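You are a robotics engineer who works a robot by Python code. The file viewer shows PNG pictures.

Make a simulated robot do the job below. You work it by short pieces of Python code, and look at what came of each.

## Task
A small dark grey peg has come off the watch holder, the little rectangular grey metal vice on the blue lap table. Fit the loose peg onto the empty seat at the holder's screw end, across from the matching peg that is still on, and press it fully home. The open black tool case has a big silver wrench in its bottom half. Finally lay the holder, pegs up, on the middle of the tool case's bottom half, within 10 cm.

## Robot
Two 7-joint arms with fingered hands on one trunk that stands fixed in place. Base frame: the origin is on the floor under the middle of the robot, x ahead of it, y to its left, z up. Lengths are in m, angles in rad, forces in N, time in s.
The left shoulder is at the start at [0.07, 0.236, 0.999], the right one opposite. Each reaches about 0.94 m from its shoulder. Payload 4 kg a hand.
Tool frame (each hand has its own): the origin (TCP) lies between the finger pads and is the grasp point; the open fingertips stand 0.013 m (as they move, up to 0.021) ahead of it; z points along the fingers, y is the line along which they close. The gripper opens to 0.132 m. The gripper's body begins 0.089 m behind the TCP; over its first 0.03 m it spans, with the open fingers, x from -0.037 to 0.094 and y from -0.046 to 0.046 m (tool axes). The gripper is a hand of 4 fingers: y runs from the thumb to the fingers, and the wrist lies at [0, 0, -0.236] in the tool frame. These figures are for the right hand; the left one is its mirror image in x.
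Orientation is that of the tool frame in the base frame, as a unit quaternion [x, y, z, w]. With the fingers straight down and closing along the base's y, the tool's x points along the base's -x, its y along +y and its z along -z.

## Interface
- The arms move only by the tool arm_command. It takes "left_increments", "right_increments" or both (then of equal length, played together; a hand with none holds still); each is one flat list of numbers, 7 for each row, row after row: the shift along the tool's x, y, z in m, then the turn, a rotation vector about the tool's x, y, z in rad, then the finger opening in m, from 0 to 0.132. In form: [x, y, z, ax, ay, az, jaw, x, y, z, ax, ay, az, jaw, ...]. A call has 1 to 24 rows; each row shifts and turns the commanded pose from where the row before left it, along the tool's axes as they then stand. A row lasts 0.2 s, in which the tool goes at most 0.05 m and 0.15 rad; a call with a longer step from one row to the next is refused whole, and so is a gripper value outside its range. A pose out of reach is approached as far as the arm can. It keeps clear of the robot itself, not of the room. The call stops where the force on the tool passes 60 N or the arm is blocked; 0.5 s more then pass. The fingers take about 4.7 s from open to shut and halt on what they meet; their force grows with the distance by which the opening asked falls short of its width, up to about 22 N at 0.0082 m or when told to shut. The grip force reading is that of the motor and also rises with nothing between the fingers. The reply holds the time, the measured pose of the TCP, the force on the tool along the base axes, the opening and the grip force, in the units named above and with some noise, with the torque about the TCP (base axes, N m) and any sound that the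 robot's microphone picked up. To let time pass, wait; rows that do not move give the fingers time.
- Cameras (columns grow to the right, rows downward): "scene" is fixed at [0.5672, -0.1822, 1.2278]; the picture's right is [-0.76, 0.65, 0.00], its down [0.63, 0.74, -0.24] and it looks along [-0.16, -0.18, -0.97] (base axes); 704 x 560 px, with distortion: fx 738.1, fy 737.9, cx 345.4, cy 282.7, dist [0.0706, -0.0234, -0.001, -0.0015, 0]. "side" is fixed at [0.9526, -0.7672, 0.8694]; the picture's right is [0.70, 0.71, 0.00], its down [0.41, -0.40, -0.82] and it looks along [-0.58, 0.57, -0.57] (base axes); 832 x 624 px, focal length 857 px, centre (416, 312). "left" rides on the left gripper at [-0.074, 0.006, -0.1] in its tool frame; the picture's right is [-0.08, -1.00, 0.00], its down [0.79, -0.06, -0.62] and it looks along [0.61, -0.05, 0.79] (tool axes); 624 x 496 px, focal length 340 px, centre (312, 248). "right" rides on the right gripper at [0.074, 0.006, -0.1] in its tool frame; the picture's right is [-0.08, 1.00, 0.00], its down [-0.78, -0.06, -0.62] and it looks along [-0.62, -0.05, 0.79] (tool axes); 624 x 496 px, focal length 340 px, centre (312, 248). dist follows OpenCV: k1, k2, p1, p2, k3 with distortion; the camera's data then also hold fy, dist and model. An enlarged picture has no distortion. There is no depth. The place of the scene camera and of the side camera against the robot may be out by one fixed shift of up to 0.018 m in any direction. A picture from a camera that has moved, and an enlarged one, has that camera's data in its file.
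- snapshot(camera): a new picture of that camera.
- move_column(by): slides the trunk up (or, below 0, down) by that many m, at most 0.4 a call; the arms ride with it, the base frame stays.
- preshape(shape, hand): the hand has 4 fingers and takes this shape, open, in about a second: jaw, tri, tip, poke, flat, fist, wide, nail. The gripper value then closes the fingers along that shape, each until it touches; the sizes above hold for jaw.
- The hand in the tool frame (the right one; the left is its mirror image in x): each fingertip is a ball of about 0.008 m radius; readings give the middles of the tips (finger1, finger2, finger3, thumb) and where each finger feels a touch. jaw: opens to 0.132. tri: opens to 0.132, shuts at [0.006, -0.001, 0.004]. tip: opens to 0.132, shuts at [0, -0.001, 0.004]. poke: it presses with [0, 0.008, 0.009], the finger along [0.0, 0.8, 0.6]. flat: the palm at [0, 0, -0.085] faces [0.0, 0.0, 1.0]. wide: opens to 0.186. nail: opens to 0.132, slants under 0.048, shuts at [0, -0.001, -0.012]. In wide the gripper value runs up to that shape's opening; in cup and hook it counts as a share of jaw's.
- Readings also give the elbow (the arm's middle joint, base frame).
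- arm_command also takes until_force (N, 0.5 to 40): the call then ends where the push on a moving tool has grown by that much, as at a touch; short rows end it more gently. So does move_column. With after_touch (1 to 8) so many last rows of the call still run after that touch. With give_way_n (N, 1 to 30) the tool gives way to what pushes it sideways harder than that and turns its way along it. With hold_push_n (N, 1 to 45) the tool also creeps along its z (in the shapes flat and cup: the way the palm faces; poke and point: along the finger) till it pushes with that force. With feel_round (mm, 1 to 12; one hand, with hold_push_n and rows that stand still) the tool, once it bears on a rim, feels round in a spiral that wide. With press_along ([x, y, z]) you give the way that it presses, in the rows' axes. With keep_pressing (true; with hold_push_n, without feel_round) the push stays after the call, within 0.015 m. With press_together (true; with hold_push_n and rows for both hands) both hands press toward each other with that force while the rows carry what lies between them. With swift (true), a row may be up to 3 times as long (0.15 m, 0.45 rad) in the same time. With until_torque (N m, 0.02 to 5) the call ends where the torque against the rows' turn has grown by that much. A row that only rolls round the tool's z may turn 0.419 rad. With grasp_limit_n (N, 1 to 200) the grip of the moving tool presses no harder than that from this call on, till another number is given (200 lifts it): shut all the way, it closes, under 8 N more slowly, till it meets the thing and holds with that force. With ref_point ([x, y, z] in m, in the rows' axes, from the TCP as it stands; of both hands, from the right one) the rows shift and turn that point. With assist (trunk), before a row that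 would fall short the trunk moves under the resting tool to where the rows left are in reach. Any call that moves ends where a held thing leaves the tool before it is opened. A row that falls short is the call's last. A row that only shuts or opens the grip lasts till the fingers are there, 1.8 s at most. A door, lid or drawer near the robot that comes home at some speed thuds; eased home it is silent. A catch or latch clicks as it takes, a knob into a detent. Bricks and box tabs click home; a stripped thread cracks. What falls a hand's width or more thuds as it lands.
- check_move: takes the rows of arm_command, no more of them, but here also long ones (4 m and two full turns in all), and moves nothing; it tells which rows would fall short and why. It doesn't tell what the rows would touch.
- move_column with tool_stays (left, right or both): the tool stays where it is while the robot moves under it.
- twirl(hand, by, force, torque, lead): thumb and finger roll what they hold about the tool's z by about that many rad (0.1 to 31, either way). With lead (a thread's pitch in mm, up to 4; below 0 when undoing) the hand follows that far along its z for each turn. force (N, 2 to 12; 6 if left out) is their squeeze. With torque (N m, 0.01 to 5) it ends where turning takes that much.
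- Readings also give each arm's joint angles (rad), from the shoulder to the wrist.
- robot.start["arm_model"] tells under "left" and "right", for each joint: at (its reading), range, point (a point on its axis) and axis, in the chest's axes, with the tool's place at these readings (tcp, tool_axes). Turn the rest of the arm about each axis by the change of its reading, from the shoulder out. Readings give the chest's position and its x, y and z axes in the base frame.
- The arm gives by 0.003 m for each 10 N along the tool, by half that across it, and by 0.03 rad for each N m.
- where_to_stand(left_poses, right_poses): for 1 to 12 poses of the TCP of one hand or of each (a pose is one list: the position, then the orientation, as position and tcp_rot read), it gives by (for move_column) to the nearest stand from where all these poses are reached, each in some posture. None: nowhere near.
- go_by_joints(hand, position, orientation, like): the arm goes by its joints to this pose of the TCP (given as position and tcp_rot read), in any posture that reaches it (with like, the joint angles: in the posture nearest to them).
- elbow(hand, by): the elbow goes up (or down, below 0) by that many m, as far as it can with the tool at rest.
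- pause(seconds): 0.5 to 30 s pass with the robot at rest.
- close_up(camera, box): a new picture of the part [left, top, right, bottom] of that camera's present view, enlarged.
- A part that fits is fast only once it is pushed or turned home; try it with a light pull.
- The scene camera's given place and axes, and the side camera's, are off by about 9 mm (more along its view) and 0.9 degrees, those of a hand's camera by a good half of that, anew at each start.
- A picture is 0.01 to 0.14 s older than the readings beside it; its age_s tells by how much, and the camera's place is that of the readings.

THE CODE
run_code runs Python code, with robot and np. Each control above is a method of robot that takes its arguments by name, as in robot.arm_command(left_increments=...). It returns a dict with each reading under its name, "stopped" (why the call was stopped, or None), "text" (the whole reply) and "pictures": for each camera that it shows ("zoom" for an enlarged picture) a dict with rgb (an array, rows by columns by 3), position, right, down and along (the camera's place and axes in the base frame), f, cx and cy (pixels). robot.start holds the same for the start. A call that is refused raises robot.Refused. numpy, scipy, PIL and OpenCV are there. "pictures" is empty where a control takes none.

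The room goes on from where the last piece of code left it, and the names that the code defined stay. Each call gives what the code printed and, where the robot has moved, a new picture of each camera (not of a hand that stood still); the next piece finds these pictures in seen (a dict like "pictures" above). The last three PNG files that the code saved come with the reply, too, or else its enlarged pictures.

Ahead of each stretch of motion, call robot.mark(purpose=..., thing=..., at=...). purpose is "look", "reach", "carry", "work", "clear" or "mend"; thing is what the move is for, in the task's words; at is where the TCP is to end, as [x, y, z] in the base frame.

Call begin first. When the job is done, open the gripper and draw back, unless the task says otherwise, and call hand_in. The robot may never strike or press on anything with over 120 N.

Request:
begin()

```text
The code runs in /workdir/runs/start0.
t: 0.0
left_position: [0.3309, -0.0507, 0.5266]
left_tcp_rot: [0.0, 1.0, 0.002, -0.001]
left_force: [-0.1, 0.3, 0.3]
left_ft_torque: [0.02, -0.01, -0.02]
left_gripper_width: 0.1317
left_grasp_force: 0.0
left_shape: jaw
left_fingertips: [[-0.0229, 0.0744, 0.0043], [-0.0008, 0.0744, 0.0045], [0.0232, 0.0732, 0.0042], [-0.0004, -0.076, 0.0036]]
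left_joint angles: [0.19, 0.077, -1.068, 1.92, 0.511, -1.993, 2.155]
left_elbow: [0.1496, 0.2379, 0.6616]
right_position: [0.2983, -0.383, 0.6109]
right_tcp_rot: [0.0, 1.0, 0.001, -0.001]
right_force: [0.0, 0.5, -0.3]
right_ft_torque: [0.01, -0.03, 0.01]
right_gripper_width: 0.1318
right_grasp_force: 0.0
right_shape: jaw
right_fingertips: [[0.0224, 0.0737, 0.0046], [0.0003, 0.0741, 0.0049], [-0.0233, 0.074, 0.0043], [-0.0002, -0.0748, 0.0038]]
right_joint angles: [0.037, 1.487, -0.286, 2.384, -1.461, -0.241, 0.813]
right_elbow: [0.0999, -0.5815, 0.9627]
trunk travel left (down, up): [-0.479, 0.461]
chest position: [0.0024, -0.0026, 0.9992]
chest axes: [[1.0, -0.0002, -0.0018], [0.0002, 1.0, 0.0018], [0.0018, -0.0018, 1.0]]
at 0 s; pictures: scene, right, left, side
```

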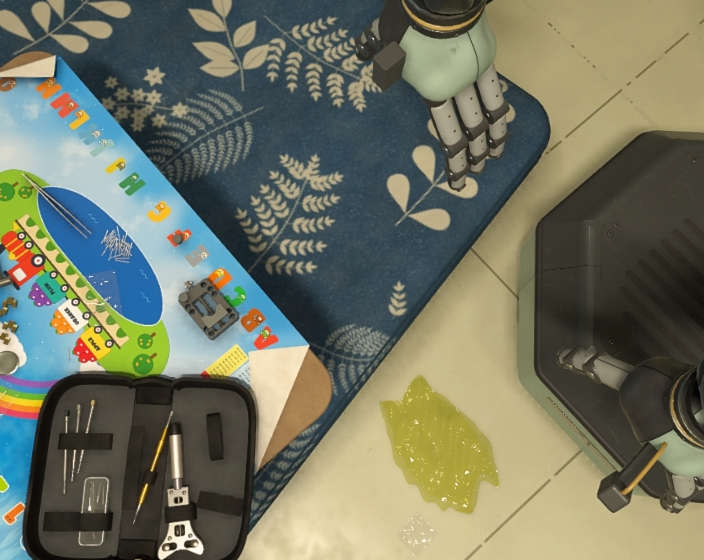

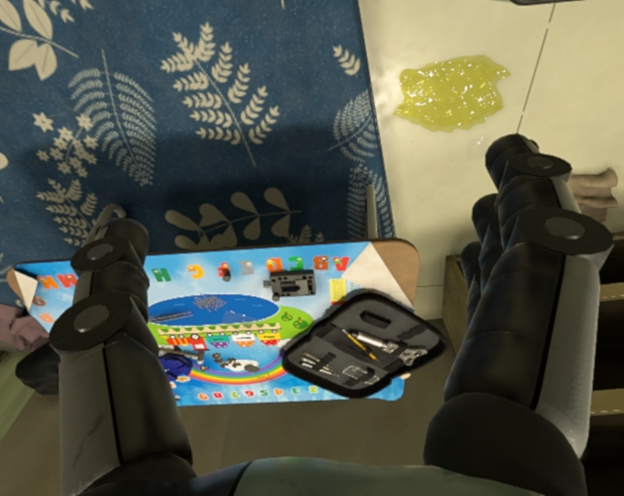

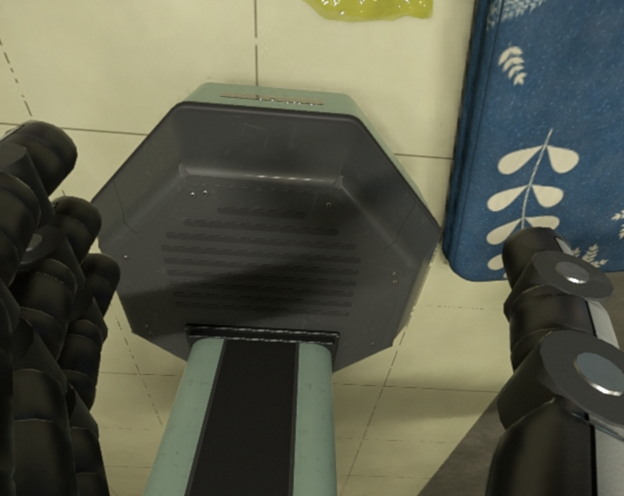

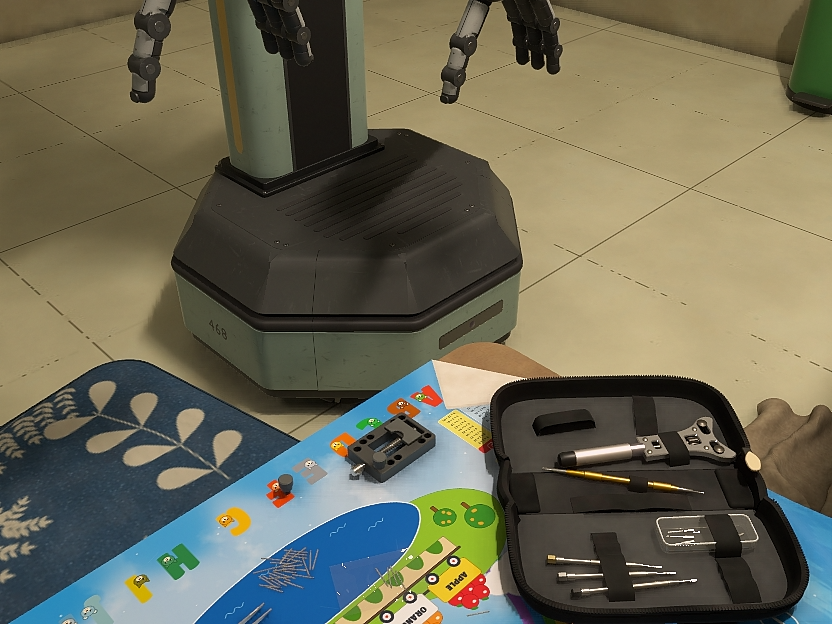

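```python
print(robot.start.keys())
for k,v in robot.start['pictures'].items():
    print(k,{a:b for a,b in v.items() if a!='rgb'})
print(robot.start['arm_model'])
z1=robot.close_up(camera='side',box=[320,395,460,500])
z2=robot.close_up(camera='scene',box=[150,255,268,349])
z3=robot.close_up(camera='side',box=[230,440,370,545])
print(z1['text'])
```

```text
dict_keys(['stopped', 'text', 't', 'left_position', 'left_tcp_rot', 'left_force', 'left_ft_torque', 'left_gripper_width', 'left_grasp_force', 'left_shape', 'left_fingertips', 'left_joint angles', 'left_elbow', 'right_position', 'right_tcp_rot', 'right_force', 'right_ft_torque', 'right_gripper_width', 'right_grasp_force', 'right_shape', 'right_fingertips', 'right_joint angles', 'right_elbow', 'trunk travel left (down, up)', 'chest position', 'chest axes', 'pictures', 'arm_model'])
scene {'position': array([ 0.5672, -0.1822,  1.2278]), 'right': array([-0.7589,  0.6512,  0.    ]), 'down': array([ 0.6325,  0.737 , -0.2381]), 'along': array([-0.1551, -0.1807, -0.9712]), 'f': 738.1, 'cx': 345.4, 'cy': 282.7, 'fy': 737.9, 'dist': array([ 0.0706, -0.0234, -0.001 , -0.0015,  0.    ]), 'model': 'radial', 'age_s': 0.107}
right {'position': array([ 0.2247, -0.3793,  0.7128]), 'right': array([ 0.076 ,  0.9971, -0.    ]), 'down': array([ 0.7859, -0.0599,  0.6155]), 'along': array([ 0.6138, -0.0468, -0.7881]), 'f': 339.8, 'cx': 312.0, 'cy': 248.0, 'age_s': 0.017}
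left {'position': array([ 0.4058, -0.0443,  0.6277]), 'right': array([ 0.0765, -0.997 , -0.0021]), 'down': array([-0.7851, -0.0616,  0.6162]), 'along': array([-0.6145, -0.0455, -0.7875]), 'f': 339.8, 'cx': 312.0, 'cy': 248.0, 'age_s': 0.043}
side {'position': array([ 0.9526, -0.7672,  0.8694]), 'right': array([0.7008, 0.7133, 0.    ]), 'down': array([ 0.4087, -0.4015, -0.8196]), 'along': array([-0.5847,  0.5744, -0.5729]), 'f': 857.2, 'cx': 416.0, 'cy': 312.0, 'age_s': 0.094}
{'left': {'at': [0.18937, 0.07627, -1.06832, 1.91951, 0.51208, -1.99299, 2.15531], 'range': [[-1.15192, 2.96706], [-0.40143, 2.56563], [-2.56563, 2.56563], [0.03491, 2.51327], [-1.46608, 1.46608], [-2.00713, 2.00713], [-3.00197, 3.00197]], 'point': [[0.0682, 0.1641, 0.0001], [0.0682, 0.2373, 0.0], [0.0879, 0.2451, -0.1021], [0.1493, 0.2358, -0.3392], [0.2698, -0.0086, -0.2669], [0.3294, -0.0481, -0.2345], [0.3295, -0.0482, -0.2895]], 'axis': [[0.0, -1.0, 0.0018], [0.9818, 0.0003, 0.1901], [-0.1896, -0.0745, 0.979], [-0.8534, -0.4806, -0.2018], [-0.344, 0.2285, 0.9107], [-0.552, -0.8338, 0.0007], [-0.0026, 0.0025, 1.0]], 'slides': [False, False, False, False, False, False, False], 'tcp': [0.33, -0.0487, -0.4708], 'tool_axes': [[-1.0, 0.0002, -0.0026], [0.0002, 1.0, -0.0025], [0.0026, -0.0025, -1.0]]}, 'right': {'at': [0.03648, 1.48615, -0.28606, 2.38429, -1.46049, -0.24086, 0.81367], 'range': [[-1.15192, 2.96706], [-0.40143, 2.56563], [-2.56563, 2.56563], [0.03491, 2.51327], [-1.46608, 1.46608], [-2.00713, 2.00713], [-3.00197, 3.00197]], 'point': [[0.0682, -0.1605, 0.0007], [0.0682, -0.2337, 0.0008], [0.0685, -0.3376, -0.0078], [0.0997, -0.5792, -0.0356], [0.3078, -0.3927, -0.0731], [0.2944, -0.3801, -0.1494], [0.2946, -0.3803, -0.2044]], 'axis': [[0.0, -1.0, 0.0018], [-0.9993, -0.0001, -0.0383], [0.0032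, -0.9966, -0.0826], [0.2454, -0.0793, 0.9662], [0.7067, -0.6676, -0.2343], [0.6866, 0.7271, -0.0007], [0.0027, -0.0035, -1.0]], 'slides': [False, False, False, False, False, False, False], 'tcp': [0.2951, -0.3809, -0.3857], 'tool_axes': [[-1.0, -0.0005, -0.0027], [-0.0005, 1.0, -0.0035], [0.0027, -0.0035, -1.0]]}}
5.94 times; it has an f, cx and cy of its own
at 0 s; pictures: 002_zoom.png, 003_zoom.png, 004_zoom.png
```

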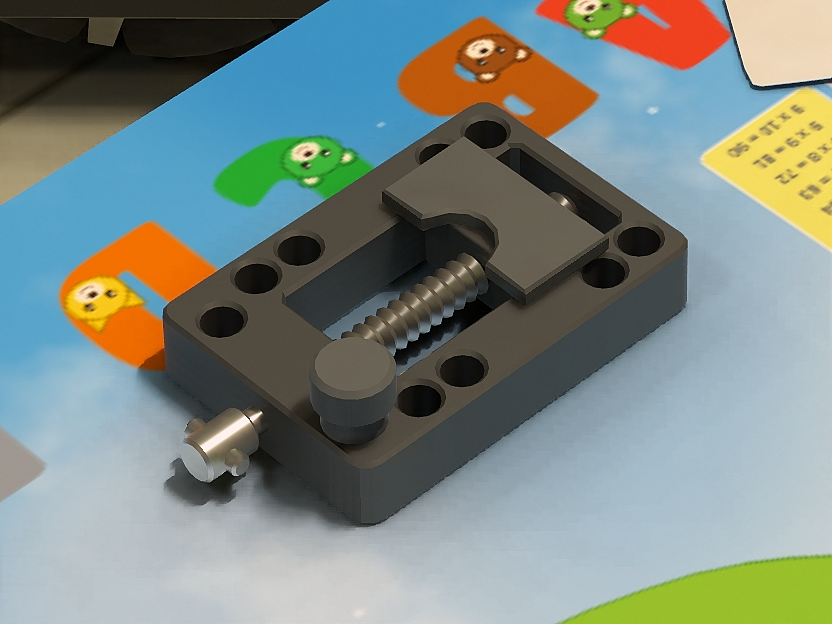

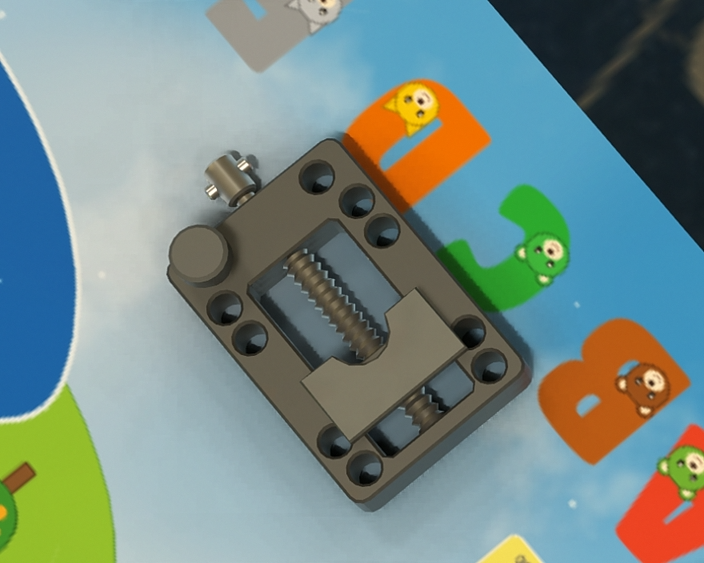

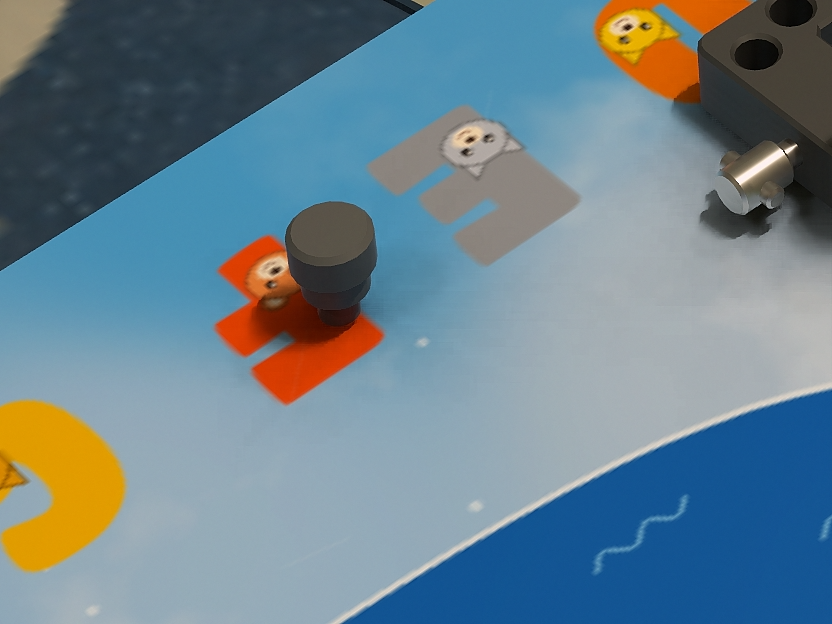

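```python
import cv2, pickle
from PIL import Image
from scipy.spatial.transform import Rotation as R
def P(z): return z['pictures']['zoom']
S_hold=P(z1); C_hold=P(z2); S_peg=P(z3)
print({a:b for a,b in S_hold.items() if a!='rgb'})
print({a:b for a,b in C_hold.items() if a!='rgb'})
C_peg=P(robot.close_up(camera='scene',box=[125,195,243,289]))
R_hold=P(robot.close_up(camera='right',box=[215,235,319,318]))
R_case=P(robot.close_up(camera='right',box=[270,265,450,408]))
print({a:b for a,b in R_hold.items() if a!='rgb'})
import os; print(os.listdir('.'))
```

```text
{'position': array([ 0.9526, -0.7672,  0.8694]), 'right': array([0.7008, 0.7133, 0.    ]), 'down': array([ 0.4087, -0.4015, -0.8196]), 'along': array([-0.5847,  0.5744, -0.5729]), 'f': 5094.3, 'cx': 570.5, 'cy': -493.3, 'age_s': 0.094}
{'position': array([ 0.5672, -0.1822,  1.2278]), 'right': array([-0.7589,  0.6512,  0.    ]), 'down': array([ 0.6325,  0.737 , -0.2381]), 'along': array([-0.1551, -0.1807, -0.9712]), 'f': 4428.6, 'cx': 1166.4, 'cy': 166.0, 'age_s': 0.107}
{'position': array([ 0.2247, -0.3793,  0.7128]), 'right': array([ 0.076 ,  0.9971, -0.    ]), 'down': array([ 0.7859, -0.0599,  0.6155]), 'along': array([ 0.6138, -0.0468, -0.7881]), 'f': 2030.6, 'cx': 580.9, 'cy': 77.7, 'age_s': 0.017}
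['now.json', '.link', '.new', '.mark', '.shown', 'printed.txt', 'pics']
at 0 s; pictures: 005_zoom.png, 006_zoom.png, 007_zoom.png
```

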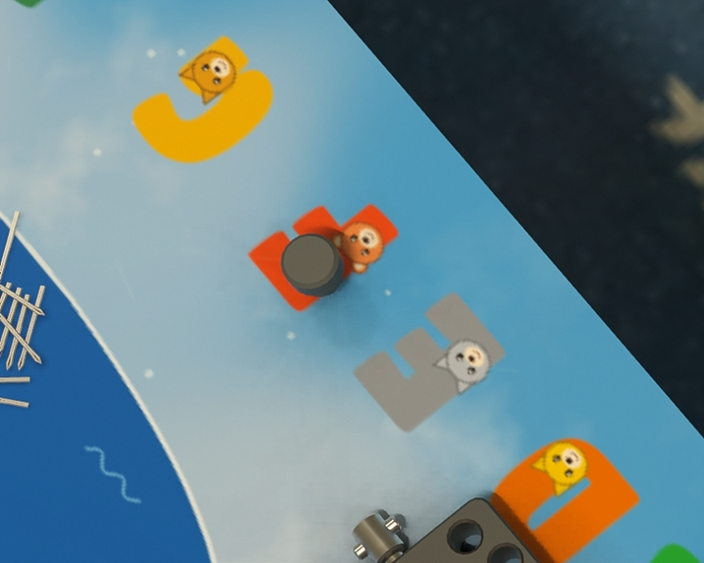

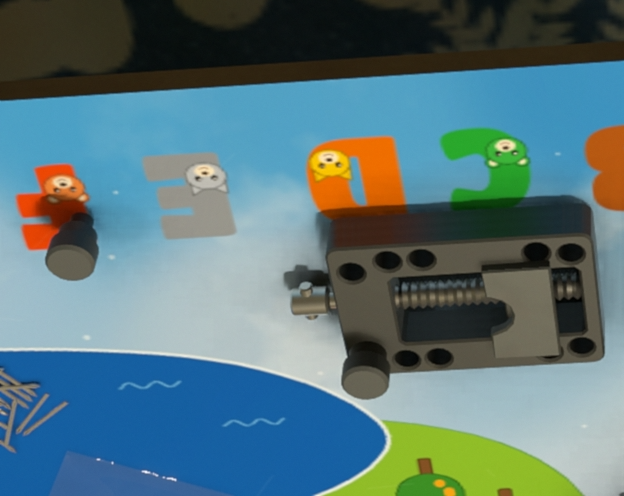

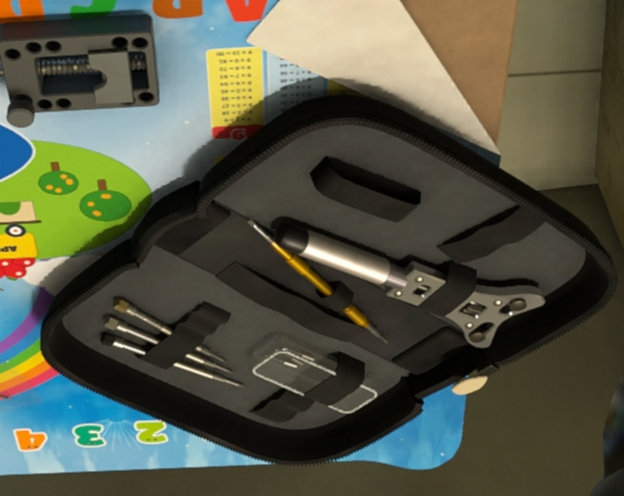

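```python
def ray(p,uv):
    u,v=uv
    if 'dist' in p and p.get('dist') is not None:
        K=np.array([[p['f'],0,p['cx']],[0,p['fy'],p['cy']],[0,0,1]])
        x,y=cv2.undistortPoints(np.array([[[u,v]]],float),K,np.array(p['dist']))[0,0]
    else:
        x=(u-p['cx'])/p['f']; y=(v-p['cy'])/p['f']
    d=np.array(p['along'])+x*np.array(p['right'])+y*np.array(p['down'])
    return np.array(p['position']),d/np.linalg.norm(d)
def tri(obs):
    A=np.zeros((3,3));b=np.zeros(3);rs=[]
    for p,uv in obs:
        o,d=ray(p,uv);M=np.eye(3)-np.outer(d,d);A+=M;b+=M@o;rs.append((o,M))
    X=np.linalg.solve(A,b)
    return X,[round(float(np.linalg.norm(M@(X-o)))*1000,1) for o,M in rs]
def onz(p,uv,z):
    o,d=ray(p,uv);return o+d*(z-o[2])/d[2]
def proj(p,X):
    v=np.array(X)-p['position'];z=v@p['along']
    return np.array([p['cx']+p['f']*(v@p['right'])/z,p['cy']+p['f']*(v@p['down'])/z])
np.set_printoptions(precision=4,suppress=True,linewidth=160)
F={'H1':[(S_hold,(222,321)),(C_hold,(317,177)),(R_hold,(351,271))],
'H2':[(S_hold,(256,277)),(C_hold,(356,201)),(R_hold,(387,260))],
'H3':[(S_hold,(299,247)),(C_hold,(382,231)),(R_hold,(422,258))],
'H5':[(S_hold,(486,131)),(C_hold,(488,367)),(R_hold,(571,252))],
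'G5':[(S_hold,(640,240)),(C_hold,(364,468)),(R_hold,(581,345))],
'G2':[(S_hold,(420,399)),(C_hold,(224,308)),(R_hold,(406,358))],
'G3':[(S_hold,(463,370)),(C_hold,(249,338)),(R_hold,(439,356))],
'fix':[(S_hold,(352,364)),(C_hold,(197,252)),(R_hold,(366,381))],
'peg':[(S_peg,(330,229)),(C_peg,(310,262)),(R_hold,(70,262))],
'dot1':[(S_peg,(422,342)),(C_peg,(291,336)),(R_hold,(110,247))],
'dot2':[(S_peg,(475,506)),(C_peg,(149,373)),(R_hold,(86,337))],
'Ecorner':[(S_peg,(582,200)),(C_peg,(407,433)),(R_hold,(236,234))],
}
for k,o in F.items():
    print(k,*tri(o),'| SC',*tri(o[:2]),'| SR',*tri([o[0],o[2]]),'| CR',*tri(o[1:]))
```

```text
H1 [ 0.554  -0.4504  0.3708] [8.4, 6.2, 10.7] | SC [ 0.5599 -0.4471  0.3815] [0.5, 0.5] | SR [ 0.5487 -0.4495  0.3712] [8.8, 8.8] | CR [ 0.5602 -0.4586  0.3519] [2.5, 2.5]
H2 [ 0.5511 -0.4415  0.3709] [8.5, 6.2, 10.8] | SC [ 0.557  -0.4383  0.3818] [0.6, 0.6] | SR [ 0.5458 -0.4407  0.3715] [8.8, 8.8] | CR [ 0.5573 -0.4494  0.3518] [2.4, 2.4]
H3 [ 0.551  -0.4333  0.371 ] [8.5, 6.2, 10.8] | SC [ 0.5568 -0.4302  0.3819] [0.6, 0.6] | SR [ 0.5458 -0.4325  0.3716] [8.9, 8.9] | CR [ 0.5572 -0.441   0.3519] [2.4, 2.4]
H5 [ 0.5523 -0.3984  0.3708] [9.0, 6.1, 11.2] | SC [ 0.5579 -0.3954  0.3821] [0.7, 0.7] | SR [ 0.5473 -0.3979  0.3716] [9.4, 9.4] | CR [ 0.5586 -0.405   0.3513] [2.3, 2.3]
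G5 [ 0.5836 -0.3984  0.3704] [9.1, 5.8, 11.2] | SC [ 0.5886 -0.3954  0.3817] [0.5, 0.5] | SR [ 0.5787 -0.3979  0.3709] [9.5, 9.5] | CR [ 0.5903 -0.405   0.3515] [2.3, 2.3]
G2 [ 0.5844 -0.4414  0.3705] [8.7, 6.2, 11.0] | SC [ 0.5898 -0.4381  0.3817] [0.6, 0.6] | SR [ 0.5791 -0.4405  0.3709] [9.0, 9.0] | CR [ 0.5913 -0.4493  0.3517] [2.4, 2.4]
G3 [ 0.5844 -0.4334  0.3704] [8.7, 6.1, 10.9] | SC [ 0.5898 -0.4302  0.3816] [0.6, 0.6] | SR [ 0.5792 -0.4326  0.3708] [9.0, 9.0] | CR [ 0.5913 -0.441   0.3517] [2.3, 2.3]
fix [ 0.581  -0.4502  0.3808] [8.6, 6.4, 10.8] | SC [ 0.5867 -0.4472  0.3922] [0.6, 0.6] | SR [ 0.5754 -0.4491  0.381 ] [8.8, 8.8] | CR [ 0.588  -0.4584  0.3622] [2.1, 2.1]
peg [ 0.5421 -0.5139  0.3748] [7.7, 6.8, 10.2] | SC [ 0.5486 -0.5104  0.3852] [0.7, 0.7] | SR [ 0.5361 -0.5125  0.375 ] [7.8, 7.8] | CR [ 0.5484 -0.5241  0.356 ] [2.7, 2.7]
dot1 [ 0.5537 -0.5098  0.3586] [8.3, 7.4, 10.9] | SC [ 0.5607 -0.5063  0.3704] [0.7, 0.7] | SR [ 0.5474 -0.5082  0.3586] [8.4, 8.4] | CR [ 0.5609 -0.5208  0.3375] [2.5, 2.5]
dot2 [ 0.5812 -0.5222  0.3596] [7.7, 6.6, 10.1] | SC [ 0.5871 -0.5187  0.3704] [0.7, 0.7] | SR [ 0.5754 -0.5208  0.3595] [7.8, 7.8] | CR [ 0.5882 -0.5323  0.3412] [2.5, 2.5]
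Ecorner [ 0.5495 -0.4784  0.36  ] [7.9, 6.3, 10.3] | SC [ 0.5554 -0.475   0.3703] [0.6, 0.6] | SR [ 0.5442 -0.4775  0.3604] [8.2, 8.2] | CR [ 0.5556 -0.4873  0.3412] [2.6, 2.6]
at 0 s; pictures: none, as the robot has not moved
```

```python
rS_rt=robot.close_up(camera='side',box=[110,0,330,165]); S_rt=P(rS_rt)
rS_lt=robot.close_up(camera='side',box=[425,0,575,112]); S_lt=P(rS_lt)
rC_rt=robot.close_up(camera='scene',box=[410,105,528,199]); C_rt=P(rC_rt)
print(rS_rt.keys())
```

```text
dict_keys(['stopped', 'text', '3.78 times; it has an f, cx and cy of its own', 'pictures'])
at 0 s; pictures: 008_zoom.png, 009_zoom.png, 010_zoom.png
```

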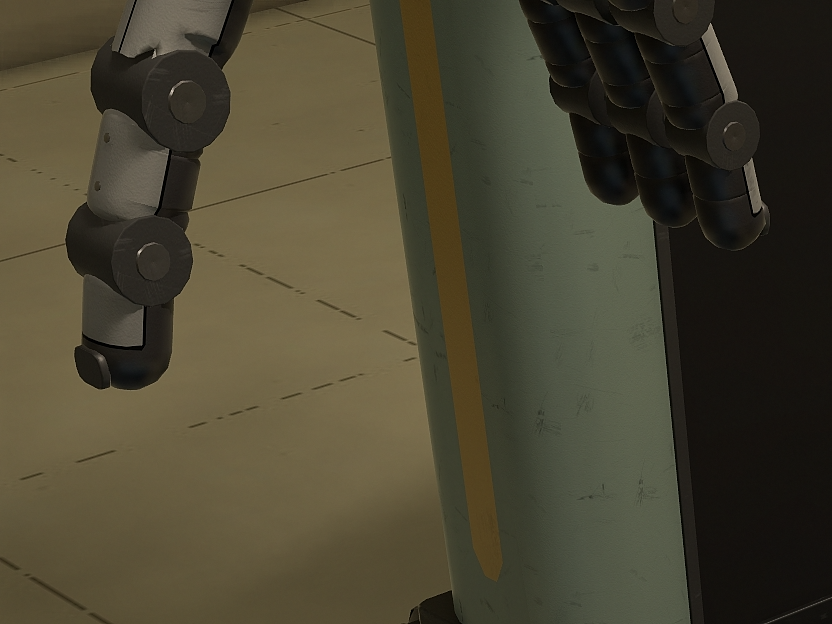

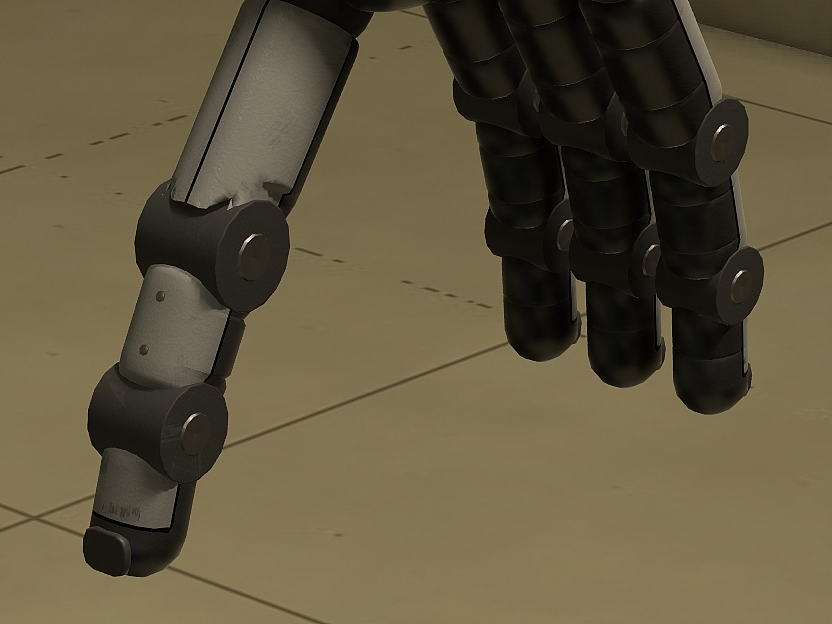

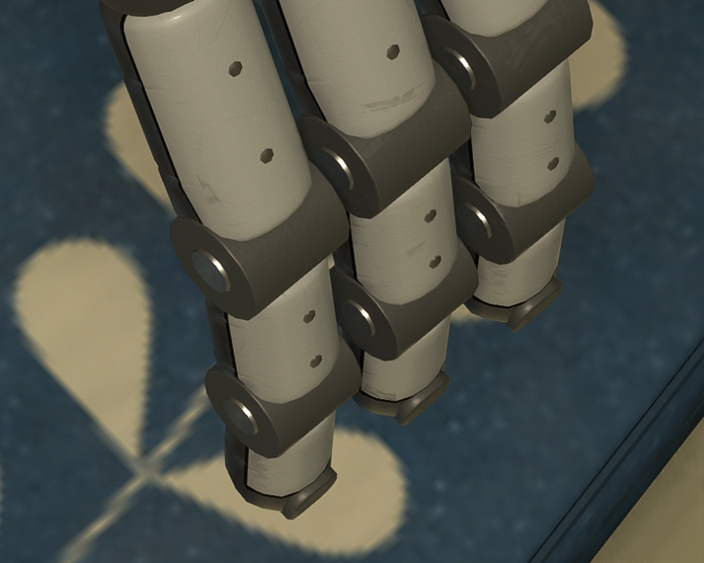

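```python
SZ={'scene':(704,560),'side':(832,624),'right':(624,496),'left':(624,496)}
def mosaic(cam,n=3):
    W,H=SZ[cam];ps=[]
    for i in range(n):
        for j in range(n):
            w,h=W/n*1.08,H/n*1.08
            l=i*(W-w)/(n-1);t=j*(H-h)/(n-1)
            ps.append(P(robot.close_up(camera=cam,box=[int(l),int(t),int(l+w),int(t+h)])))
    f0=robot.start['pictures'][cam]['f'];k=n/1.08
    m=dict(ps[0]);m['f']=f0*k;m['cx']=W*k/2;m['cy']=H*k/2
    out=np.zeros((int(H*k),int(W*k),3),np.uint8)
    for p in ps:
        s=m['f']/p['f'];A=np.array([[s,0,m['cx']-s*p['cx']],[0,s,m['cy']-s*p['cy']]])
        im=cv2.warpAffine(p['rgb'],A,out.shape[1::-1],flags=cv2.INTER_CUBIC)
        mk=cv2.warpAffine(np.ones(p['rgb'].shape[:2],np.float32),A,out.shape[1::-1])
        mk=cv2.erode((mk>0.999).astype(np.uint8),np.ones((5,5)))>0
        out[mk]=im[mk]
    m['rgb']=out;return m
M0={c:mosaic(c) for c in SZ}
def ortho(p,z,x0,x1,y0,y1,res):
    xs=np.arange(x0,x1,res);ys=np.arange(y0,y1,res)
    X,Y=np.meshgrid(xs,ys,indexing='ij')
    V=np.stack([X,Y,np.full_like(X,z)],-1)-p['position']
    d=V@p['along'];u=p['cx']+p['f']*(V@p['right'])/d;v=p['cy']+p['f']*(V@p['down'])/d
    u[d<=0]=-1
    return cv2.remap(p['rgb'],u.astype(np.float32),v.astype(np.float32),cv2.INTER_LINEAR)
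ims=[ortho(M0[c],0.365,0.48,0.92,-0.75,-0.12,0.001) for c in ['scene','side','right']]
Image.fromarray(np.vstack(ims)).save('o1.png')
ims=[ortho(M0[c],0.0,-0.2,0.8,-1.0,0.2,0.002) for c in ['scene','side','right','left']]
Image.fromarray(np.vstack([np.hstack(ims[:2]),np.hstack(ims[2:])])).save('o2.png')
```

```text
at 0 s; pictures: o1.png, o2.png
```

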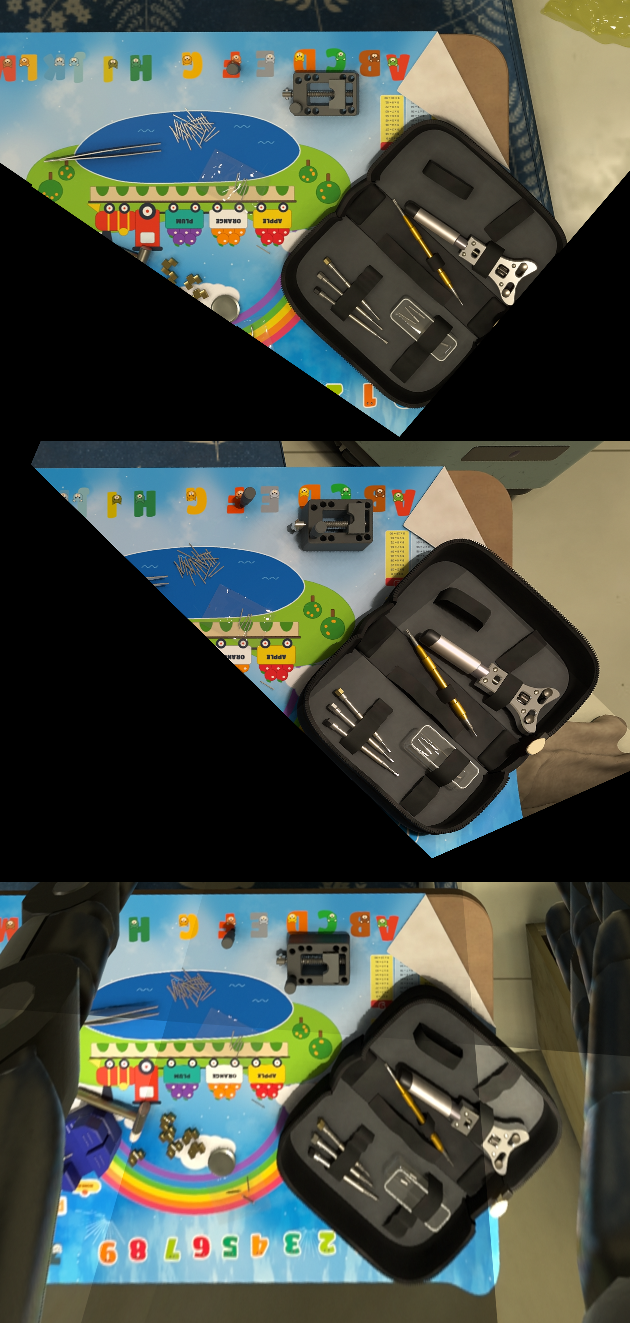

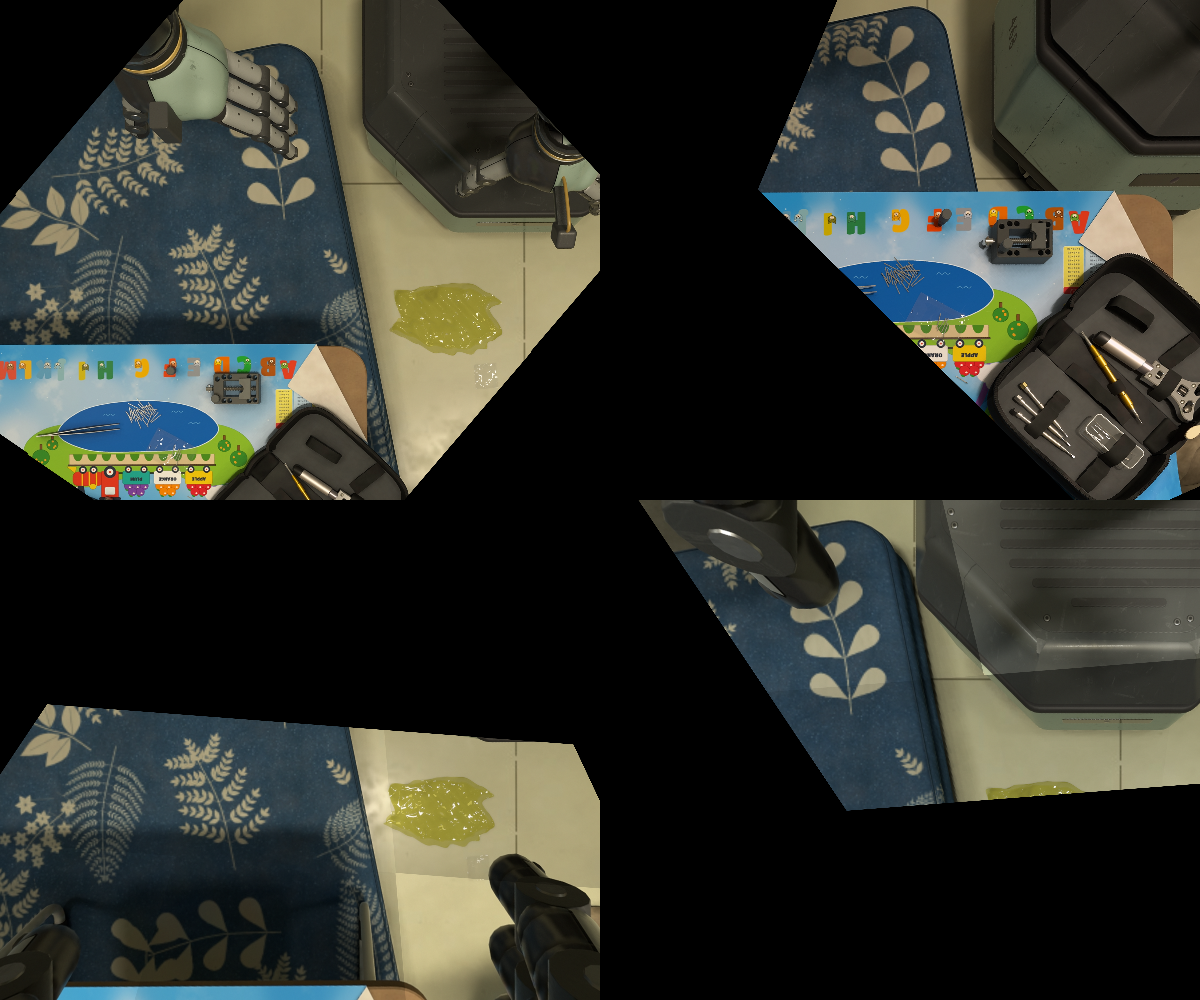

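```python
def gray(a): return cv2.cvtColor(a,cv2.COLOR_RGB2GRAY)
def plane_match(pa,pb,z,box,res,thr=1.0,ps=14):
    x0,x1,y0,y1=box
    A=ortho(pa,z,*box,res);B=ortho(pb,z,*box,res)
    s=cv2.SIFT_create(contrastThreshold=0.02)
    ka,da=s.detectAndCompute(gray(A),None);kb,db=s.detectAndCompute(gray(B),None)
    m=[a for a,b in cv2.BFMatcher().knnMatch(da,db,k=2) if a.distance<0.8*b.distance]
    a=np.float32([ka[i.queryIdx].pt for i in m]);b=np.float32([kb[i.trainIdx].pt for i in m])
    H,inl=cv2.findHomography(a,b,cv2.RANSAC,1.5,maxIters=20000)
    n0=int(inl.sum())
    for it in range(2):
        Bw=cv2.warpPerspective(B,H,A.shape[1::-1],flags=cv2.WARP_INVERSE_MAP|cv2.INTER_LINEAR)
        ga=cv2.GaussianBlur(gray(A),(0,0),1.0).astype(np.float32);gb=cv2.GaussianBlur(gray(Bw),(0,0),1.0).astype(np.float32)
        mk=cv2.erode(((A.sum(2)>0)&(Bw.sum(2)>0)).astype(np.uint8),np.ones((2*ps+13,2*ps+13)),borderValue=0)
        cs=cv2.goodFeaturesToTrack(ga,600,0.02,10,mask=mk,blockSize=9)[:,0].astype(int)
        aa=[];bb=[]
        for u,v in cs:
            r=cv2.matchTemplate(gb[v-ps-4:v+ps+5,u-ps-4:u+ps+5],ga[v-ps:v+ps+1,u-ps:u+ps+1],cv2.TM_CCOEFF_NORMED)
            j,i=np.unravel_index(r.argmax(),r.shape)
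            if r.max()<0.93 or i in(0,8) or j in(0,8): continue
            di=0.5*(r[j,i-1]-r[j,i+1])/(r[j,i-1]-2*r[j,i]+r[j,i+1]);dj=0.5*(r[j-1,i]-r[j+1,i])/(r[j-1,i]-2*r[j,i]+r[j+1,i])
            aa.append((u,v));bb.append((u+i-4+di,v+j-4+dj))
        aa=np.float32(aa);bb=cv2.perspectiveTransform(np.float32(bb)[None],H)[0]
        H,inl=cv2.findHomography(aa,bb,cv2.RANSAC,thr*0.6,maxIters=20000);inl=inl[:,0]>0
    w=lambda q:np.array([x0+q[1]*res,y0+q[0]*res,z])
    out=[(proj(pa,w(p)),proj(pb,w(q))) for p,q in zip(aa[inl],bb[inl])]
    print('sift',n0,'patch',len(aa),'inl',len(out))
    return out
TB=(0.49,0.92,-0.75,-0.25);CB=(-0.15,0.75,-1.0,-0.2)
PM=[]
for a,b in [('scene','side'),('scene','right'),('side','right')]:
    PM.append((a,b,'table',plane_match(M0[a],M0[b],0.365,TB,0.0005)))
for a,b in [('scene','side'),('scene','right'),('scene','left'),('side','left')]:
    try: PM.append((a,b,'mat',plane_match(M0[a],M0[b],0.06,CB,0.001)))
    except Exception as e: print(a,b,e)
for a,b,pl,ms in PM:
    Z=np.array([tri([(M0[a],p),(M0[b],q)])[0] for p,q in ms]);print(a,b,pl,Z.mean(0),Z.std(0))
```

```text
sift 294 patch 115 inl 107
sift 185 patch 208 inl 183
sift 113 patch 115 inl 101
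sift 85 patch 31 inl 30
sift 1118 patch 271 inl 261
sift 100 patch 33 inl 31
sift 74 patch 41 inl 37
scene side table [ 0.6205 -0.4603  0.3706] [0.0622 0.0819 0.0002]
scene right table [ 0.6589 -0.5299  0.3405] [0.0613 0.0906 0.0006]
side right table [ 0.6164 -0.4634  0.3591] [0.0614 0.0746 0.001 ]
scene side mat [ 0.1849 -0.4684  0.1048] [0.0331 0.0914 0.0001]
scene right mat [ 0.3841 -0.6472  0.0614] [0.0538 0.1585 0.0044]
scene left mat [ 0.2158 -0.3986  0.1262] [0.0757 0.054  0.0014]
side left mat [ 0.1472 -0.4315  0.1105] [0.0627 0.0407 0.0004]
at 0 s; pictures: none, as the robot has not moved
```

```python
from scipy.optimize import least_squares
def Rt(r,h): return R.from_quat(r[h+'_tcp_rot']).as_matrix(),np.array(r[h+'_position'])
st=robot.start
def tipsW(r,h,tips=None):
    Rm,t=Rt(r,h);return np.array(tips if tips is not None else r[h+'_fingertips'])@Rm.T+t
nomR=np.array([[0.023,0.074,0.0045],[0,0.074,0.0045],[-0.023,0.074,0.0045],[0,-0.0755,0.0037]])
TR=tipsW(st,'right',nomR);TL=tipsW(st,'left',nomR*[-1,1,1])
ANCH=[('side',S_rt,(613,174),TR[0],.0008),('side',S_rt,(668,195),TR[1],.0008),('side',S_rt,(731,216),TR[2],.0008),('side',S_rt,(134,352),TR[3],.0008),
('side',S_lt,(540,326),TL[0],.0008),('side',S_lt,(623,351),TL[1],.0008),('side',S_lt,(710,377),TL[2],.0008),('side',S_lt,(138,533),TL[3],.0008),
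('scene',C_rt,(507,275),TR[0],.0015),('scene',C_rt,(393,368),TR[1],.0015),('scene',C_rt,(275,461),TR[2],.001)]
print(TL)
ANCH[4]=('side',S_lt,(540,326),TL[2],.0008);ANCH[6]=('side',S_lt,(710,377),TL[0],.0008)
CAMS=['scene','side','right','left']
def corr(p,cam,x,extra=None):
    i=CAMS.index(cam);c=x[6*i:6*i+6].copy()
    B=np.array([p['right'],p['down'],p['along']]).T
    U,_,Vt=np.linalg.svd(B);B=U@Vt
    q=dict(p);B2=B@R.from_rotvec(c[:3]).as_matrix()
    q['position']=p['position']+B@c[3:]+(x[24:27] if i<2 else 0)
    if extra is not None:
        q['position']=q['position']+extra[3:];B2=R.from_rotvec(extra[:3]).as_matrix()@B2
    q['right'],q['down'],q['along']=B2.T
    return q
def onzv(p,uv,z):
    d=p['along']+((uv[:,:1]-p['cx'])/p['f'])*p['right']+((uv[:,1:]-p['cy'])/p['f'])*p['down']
    return p['position']+d*((z-p['position'][2])/d[:,2:])
VIEWS={c:(c,M0[c]) for c in CAMS}; HV=['right','left']
PMs=[(a,b,pl,np.array([m[0] for m in ms]),np.array([m[1] for m in ms])) for a,b,pl,ms in PM]
def view(n,x):
    c,p=VIEWS[n]
    return corr(p,c,x,x[29+6*HV.index(n):35+6*HV.index(n)] if n in HV else None)
def resid(x,verb=False):
    r=[]
    for i in range(4):
        k=1 if i<2 else 0.55
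        r+=list(x[6*i:6*i+3]/(0.009*k));r+=list(x[6*i+3:6*i+6]/(np.array([.005,.005,.008])*k))
    r+=list(x[24:27]/0.008)
    for i in range(len(HV)): r+=list(x[29+6*i:32+6*i]/0.0015)+list(x[32+6*i:35+6*i]/0.0004)
    for a,b,pl,ua,ub in PMs:
        z=x[27] if pl=='table' else x[28]
        d=(onzv(view(a,x),ua,z)-onzv(view(b,x),ub,z))[:,:2]
        if verb: print(a,b,pl,d.mean(0)*1000,d.std(0)*1000)
        r+=list(d.ravel()/(0.0002 if pl=='table' else 0.0004)/np.sqrt(max(1,len(d)/25)))
    for c,p,uv,X,s in ANCH:
        q=corr(p,c,x);dist=(X-q['position'])@q['along']
        e=(proj(q,X)-uv)/q['f']*dist
        if verb: print(c,e*1000)
        r+=list(e/s)
    return np.array(r)
x0=np.zeros(41);x0[27]=0.365;x0[28]=0.1
sol=least_squares(resid,x0,x_scale=0.01);X=sol.x;resid(X,True)
print(X[:24].reshape(4,6),X[24:29]);print(np.sqrt(np.diag(np.linalg.inv(sol.jac.T@sol.jac)))[:29])
cn={id(S_hold):'side',id(S_peg):'side',id(C_hold):'scene',id(C_peg):'scene',id(R_hold):'right'}
for k,o in F.items():
    print(k,*tri([(corr(p,cn[id(p)],X,X[29:35] if cn[id(p)]=='right' else None),uv) for p,uv in o]))
```

```text
[[ 0.3539  0.0233  0.5224]
 [ 0.3309  0.0233  0.5224]
 [ 0.3079  0.0233  0.5224]
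 [ 0.3309 -0.1262  0.5226]]
scene side table [-0.0034 -0.0033] [0.0588 0.0588]
scene right table [-0.0029 -0.0016] [0.0946 0.0787]
side right table [ 0.0008 -0.0042] [0.1146 0.0716]
scene side mat [-0.0028 -0.0136] [0.1109 0.2029]
scene right mat [0.008  0.0266] [0.0836 0.0741]
scene left mat [0.0166 0.0043] [0.1435 0.1277]
side left mat [-0.0178 -0.0085] [0.1389 0.208 ]
side [ 1.331  -0.3467]
side [ 1.6619 -0.1434]
side [0.525  0.2342]
side [-1.7178 -0.3317]
side [-0.2217  0.0368]
side [-0.1658  0.2593]
side [-0.4799  0.4134]
side [-0.7207  0.3487]
scene [-0.3768 -0.5031]
scene [-0.1319 -0.4785]
scene [ 0.5259 -0.3063]
[[ 0.0024 -0.0027 -0.0011  0.0029 -0.0023  0.0032]
 [-0.0052 -0.0051 -0.0005 -0.0007  0.001  -0.0021]
 [-0.0046 -0.0021  0.0007  0.0043  0.0013 -0.0081]
 [-0.0021 -0.0036 -0.0072  0.0048 -0.003   0.0168]] [-0.0089 -0.0036 -0.0026  0.3618  0.0918]
[0.0004 0.0007 0.0023 0.0037 0.0033 0.0042 0.0004 0.002  0.0014 0.0034 0.0037 0.0042 0.0015 0.002  0.0022 0.0007 0.0008 0.0007 0.002  0.0022 0.0024 0.0013
 0.0013 0.001  0.0036 0.0035 0.004  0.0009 0.0017]
H1 [ 0.5479 -0.455   0.3727] [0.1, 0.1, 0.0]
H2 [ 0.5449 -0.446   0.3729] [0.0, 0.0, 0.0]
H3 [ 0.5448 -0.4378  0.373 ] [0.1, 0.1, 0.1]
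H5 [ 0.5457 -0.4029  0.373 ] [0.1, 0.2, 0.1]
G5 [ 0.5768 -0.4029  0.3728] [0.1, 0.1, 0.0]
G2 [ 0.578  -0.4458  0.3729] [0.1, 0.1, 0.1]
G3 [ 0.5779 -0.4378  0.3728] [0.1, 0.1, 0.1]
fix [ 0.5747 -0.4547  0.3832] [0.1, 0.4, 0.3]
peg [ 0.5366 -0.5187  0.3765] [0.1, 0.2, 0.1]
dot1 [ 0.5482 -0.5146  0.3604] [0.6, 0.7, 0.8]
dot2 [ 0.5755 -0.5269  0.3618] [0.1, 0.2, 0.1]
Ecorner [ 0.5437 -0.4831  0.3618] [0.2, 0.3, 0.2]
at 0 s; pictures: none, as the robot has not moved
```

```python
S_case=P(robot.close_up(camera='side',box=[480,350,780,575]))
C_case=P(robot.close_up(camera='scene',box=[70,360,321,560]))
im=ortho(view('scene',X),0.368,0.52,0.84,-0.48,-0.16,0.0004).copy()
for x in np.arange(0.55,0.84,0.05):
    v=int((x-0.52)/0.0004);cv2.line(im,(0,v),(800,v),(255,255,0),1);cv2.putText(im,'%.2f'%x,(0,v-2),0,0.5,(255,0,255),1)
for y in np.arange(-0.45,-0.16,0.05):
    u=int((y+0.48)/0.0004);cv2.line(im,(u,0),(u,800),(255,255,0),1);cv2.putText(im,'%.2f'%y,(u,12),0,0.5,(255,0,255),1)
Image.fromarray(im).save('o1.png');Image.fromarray(S_case['rgb']).save('o2.png');Image.fromarray(C_case['rgb']).save('o3.png')
def down(yaw): return (R.from_euler('z',yaw)*R.from_quat([0,1,0,0]))
for yaw in [0,0.5,-0.5,1.57,-1.57]:
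    print(yaw,robot.where_to_stand(right_poses=[[0.5366,-0.5187,0.378]+list(down(yaw).as_quat()),[0.56,-0.43,0.375]+list(down(yaw).as_quat())])['text'])
for yaw in [1.57,1.0,-1.57,-2.1]:
    print(yaw,robot.where_to_stand(right_poses=[[0.68,-0.28,0.38]+list(down(yaw).as_quat())])['text'])
```

```text
0 by: -0.3
0.5 by: -0.3
-0.5 by: -0.3
1.57 by: -0.3
-1.57 by: -0.3
1.57 by: -0.3
1.0 by: -0.3
-1.57 by: -0.3
-2.1 by: -0.3
at 0 s; pictures: scene, side, o1.png, o2.png, o3.png
```

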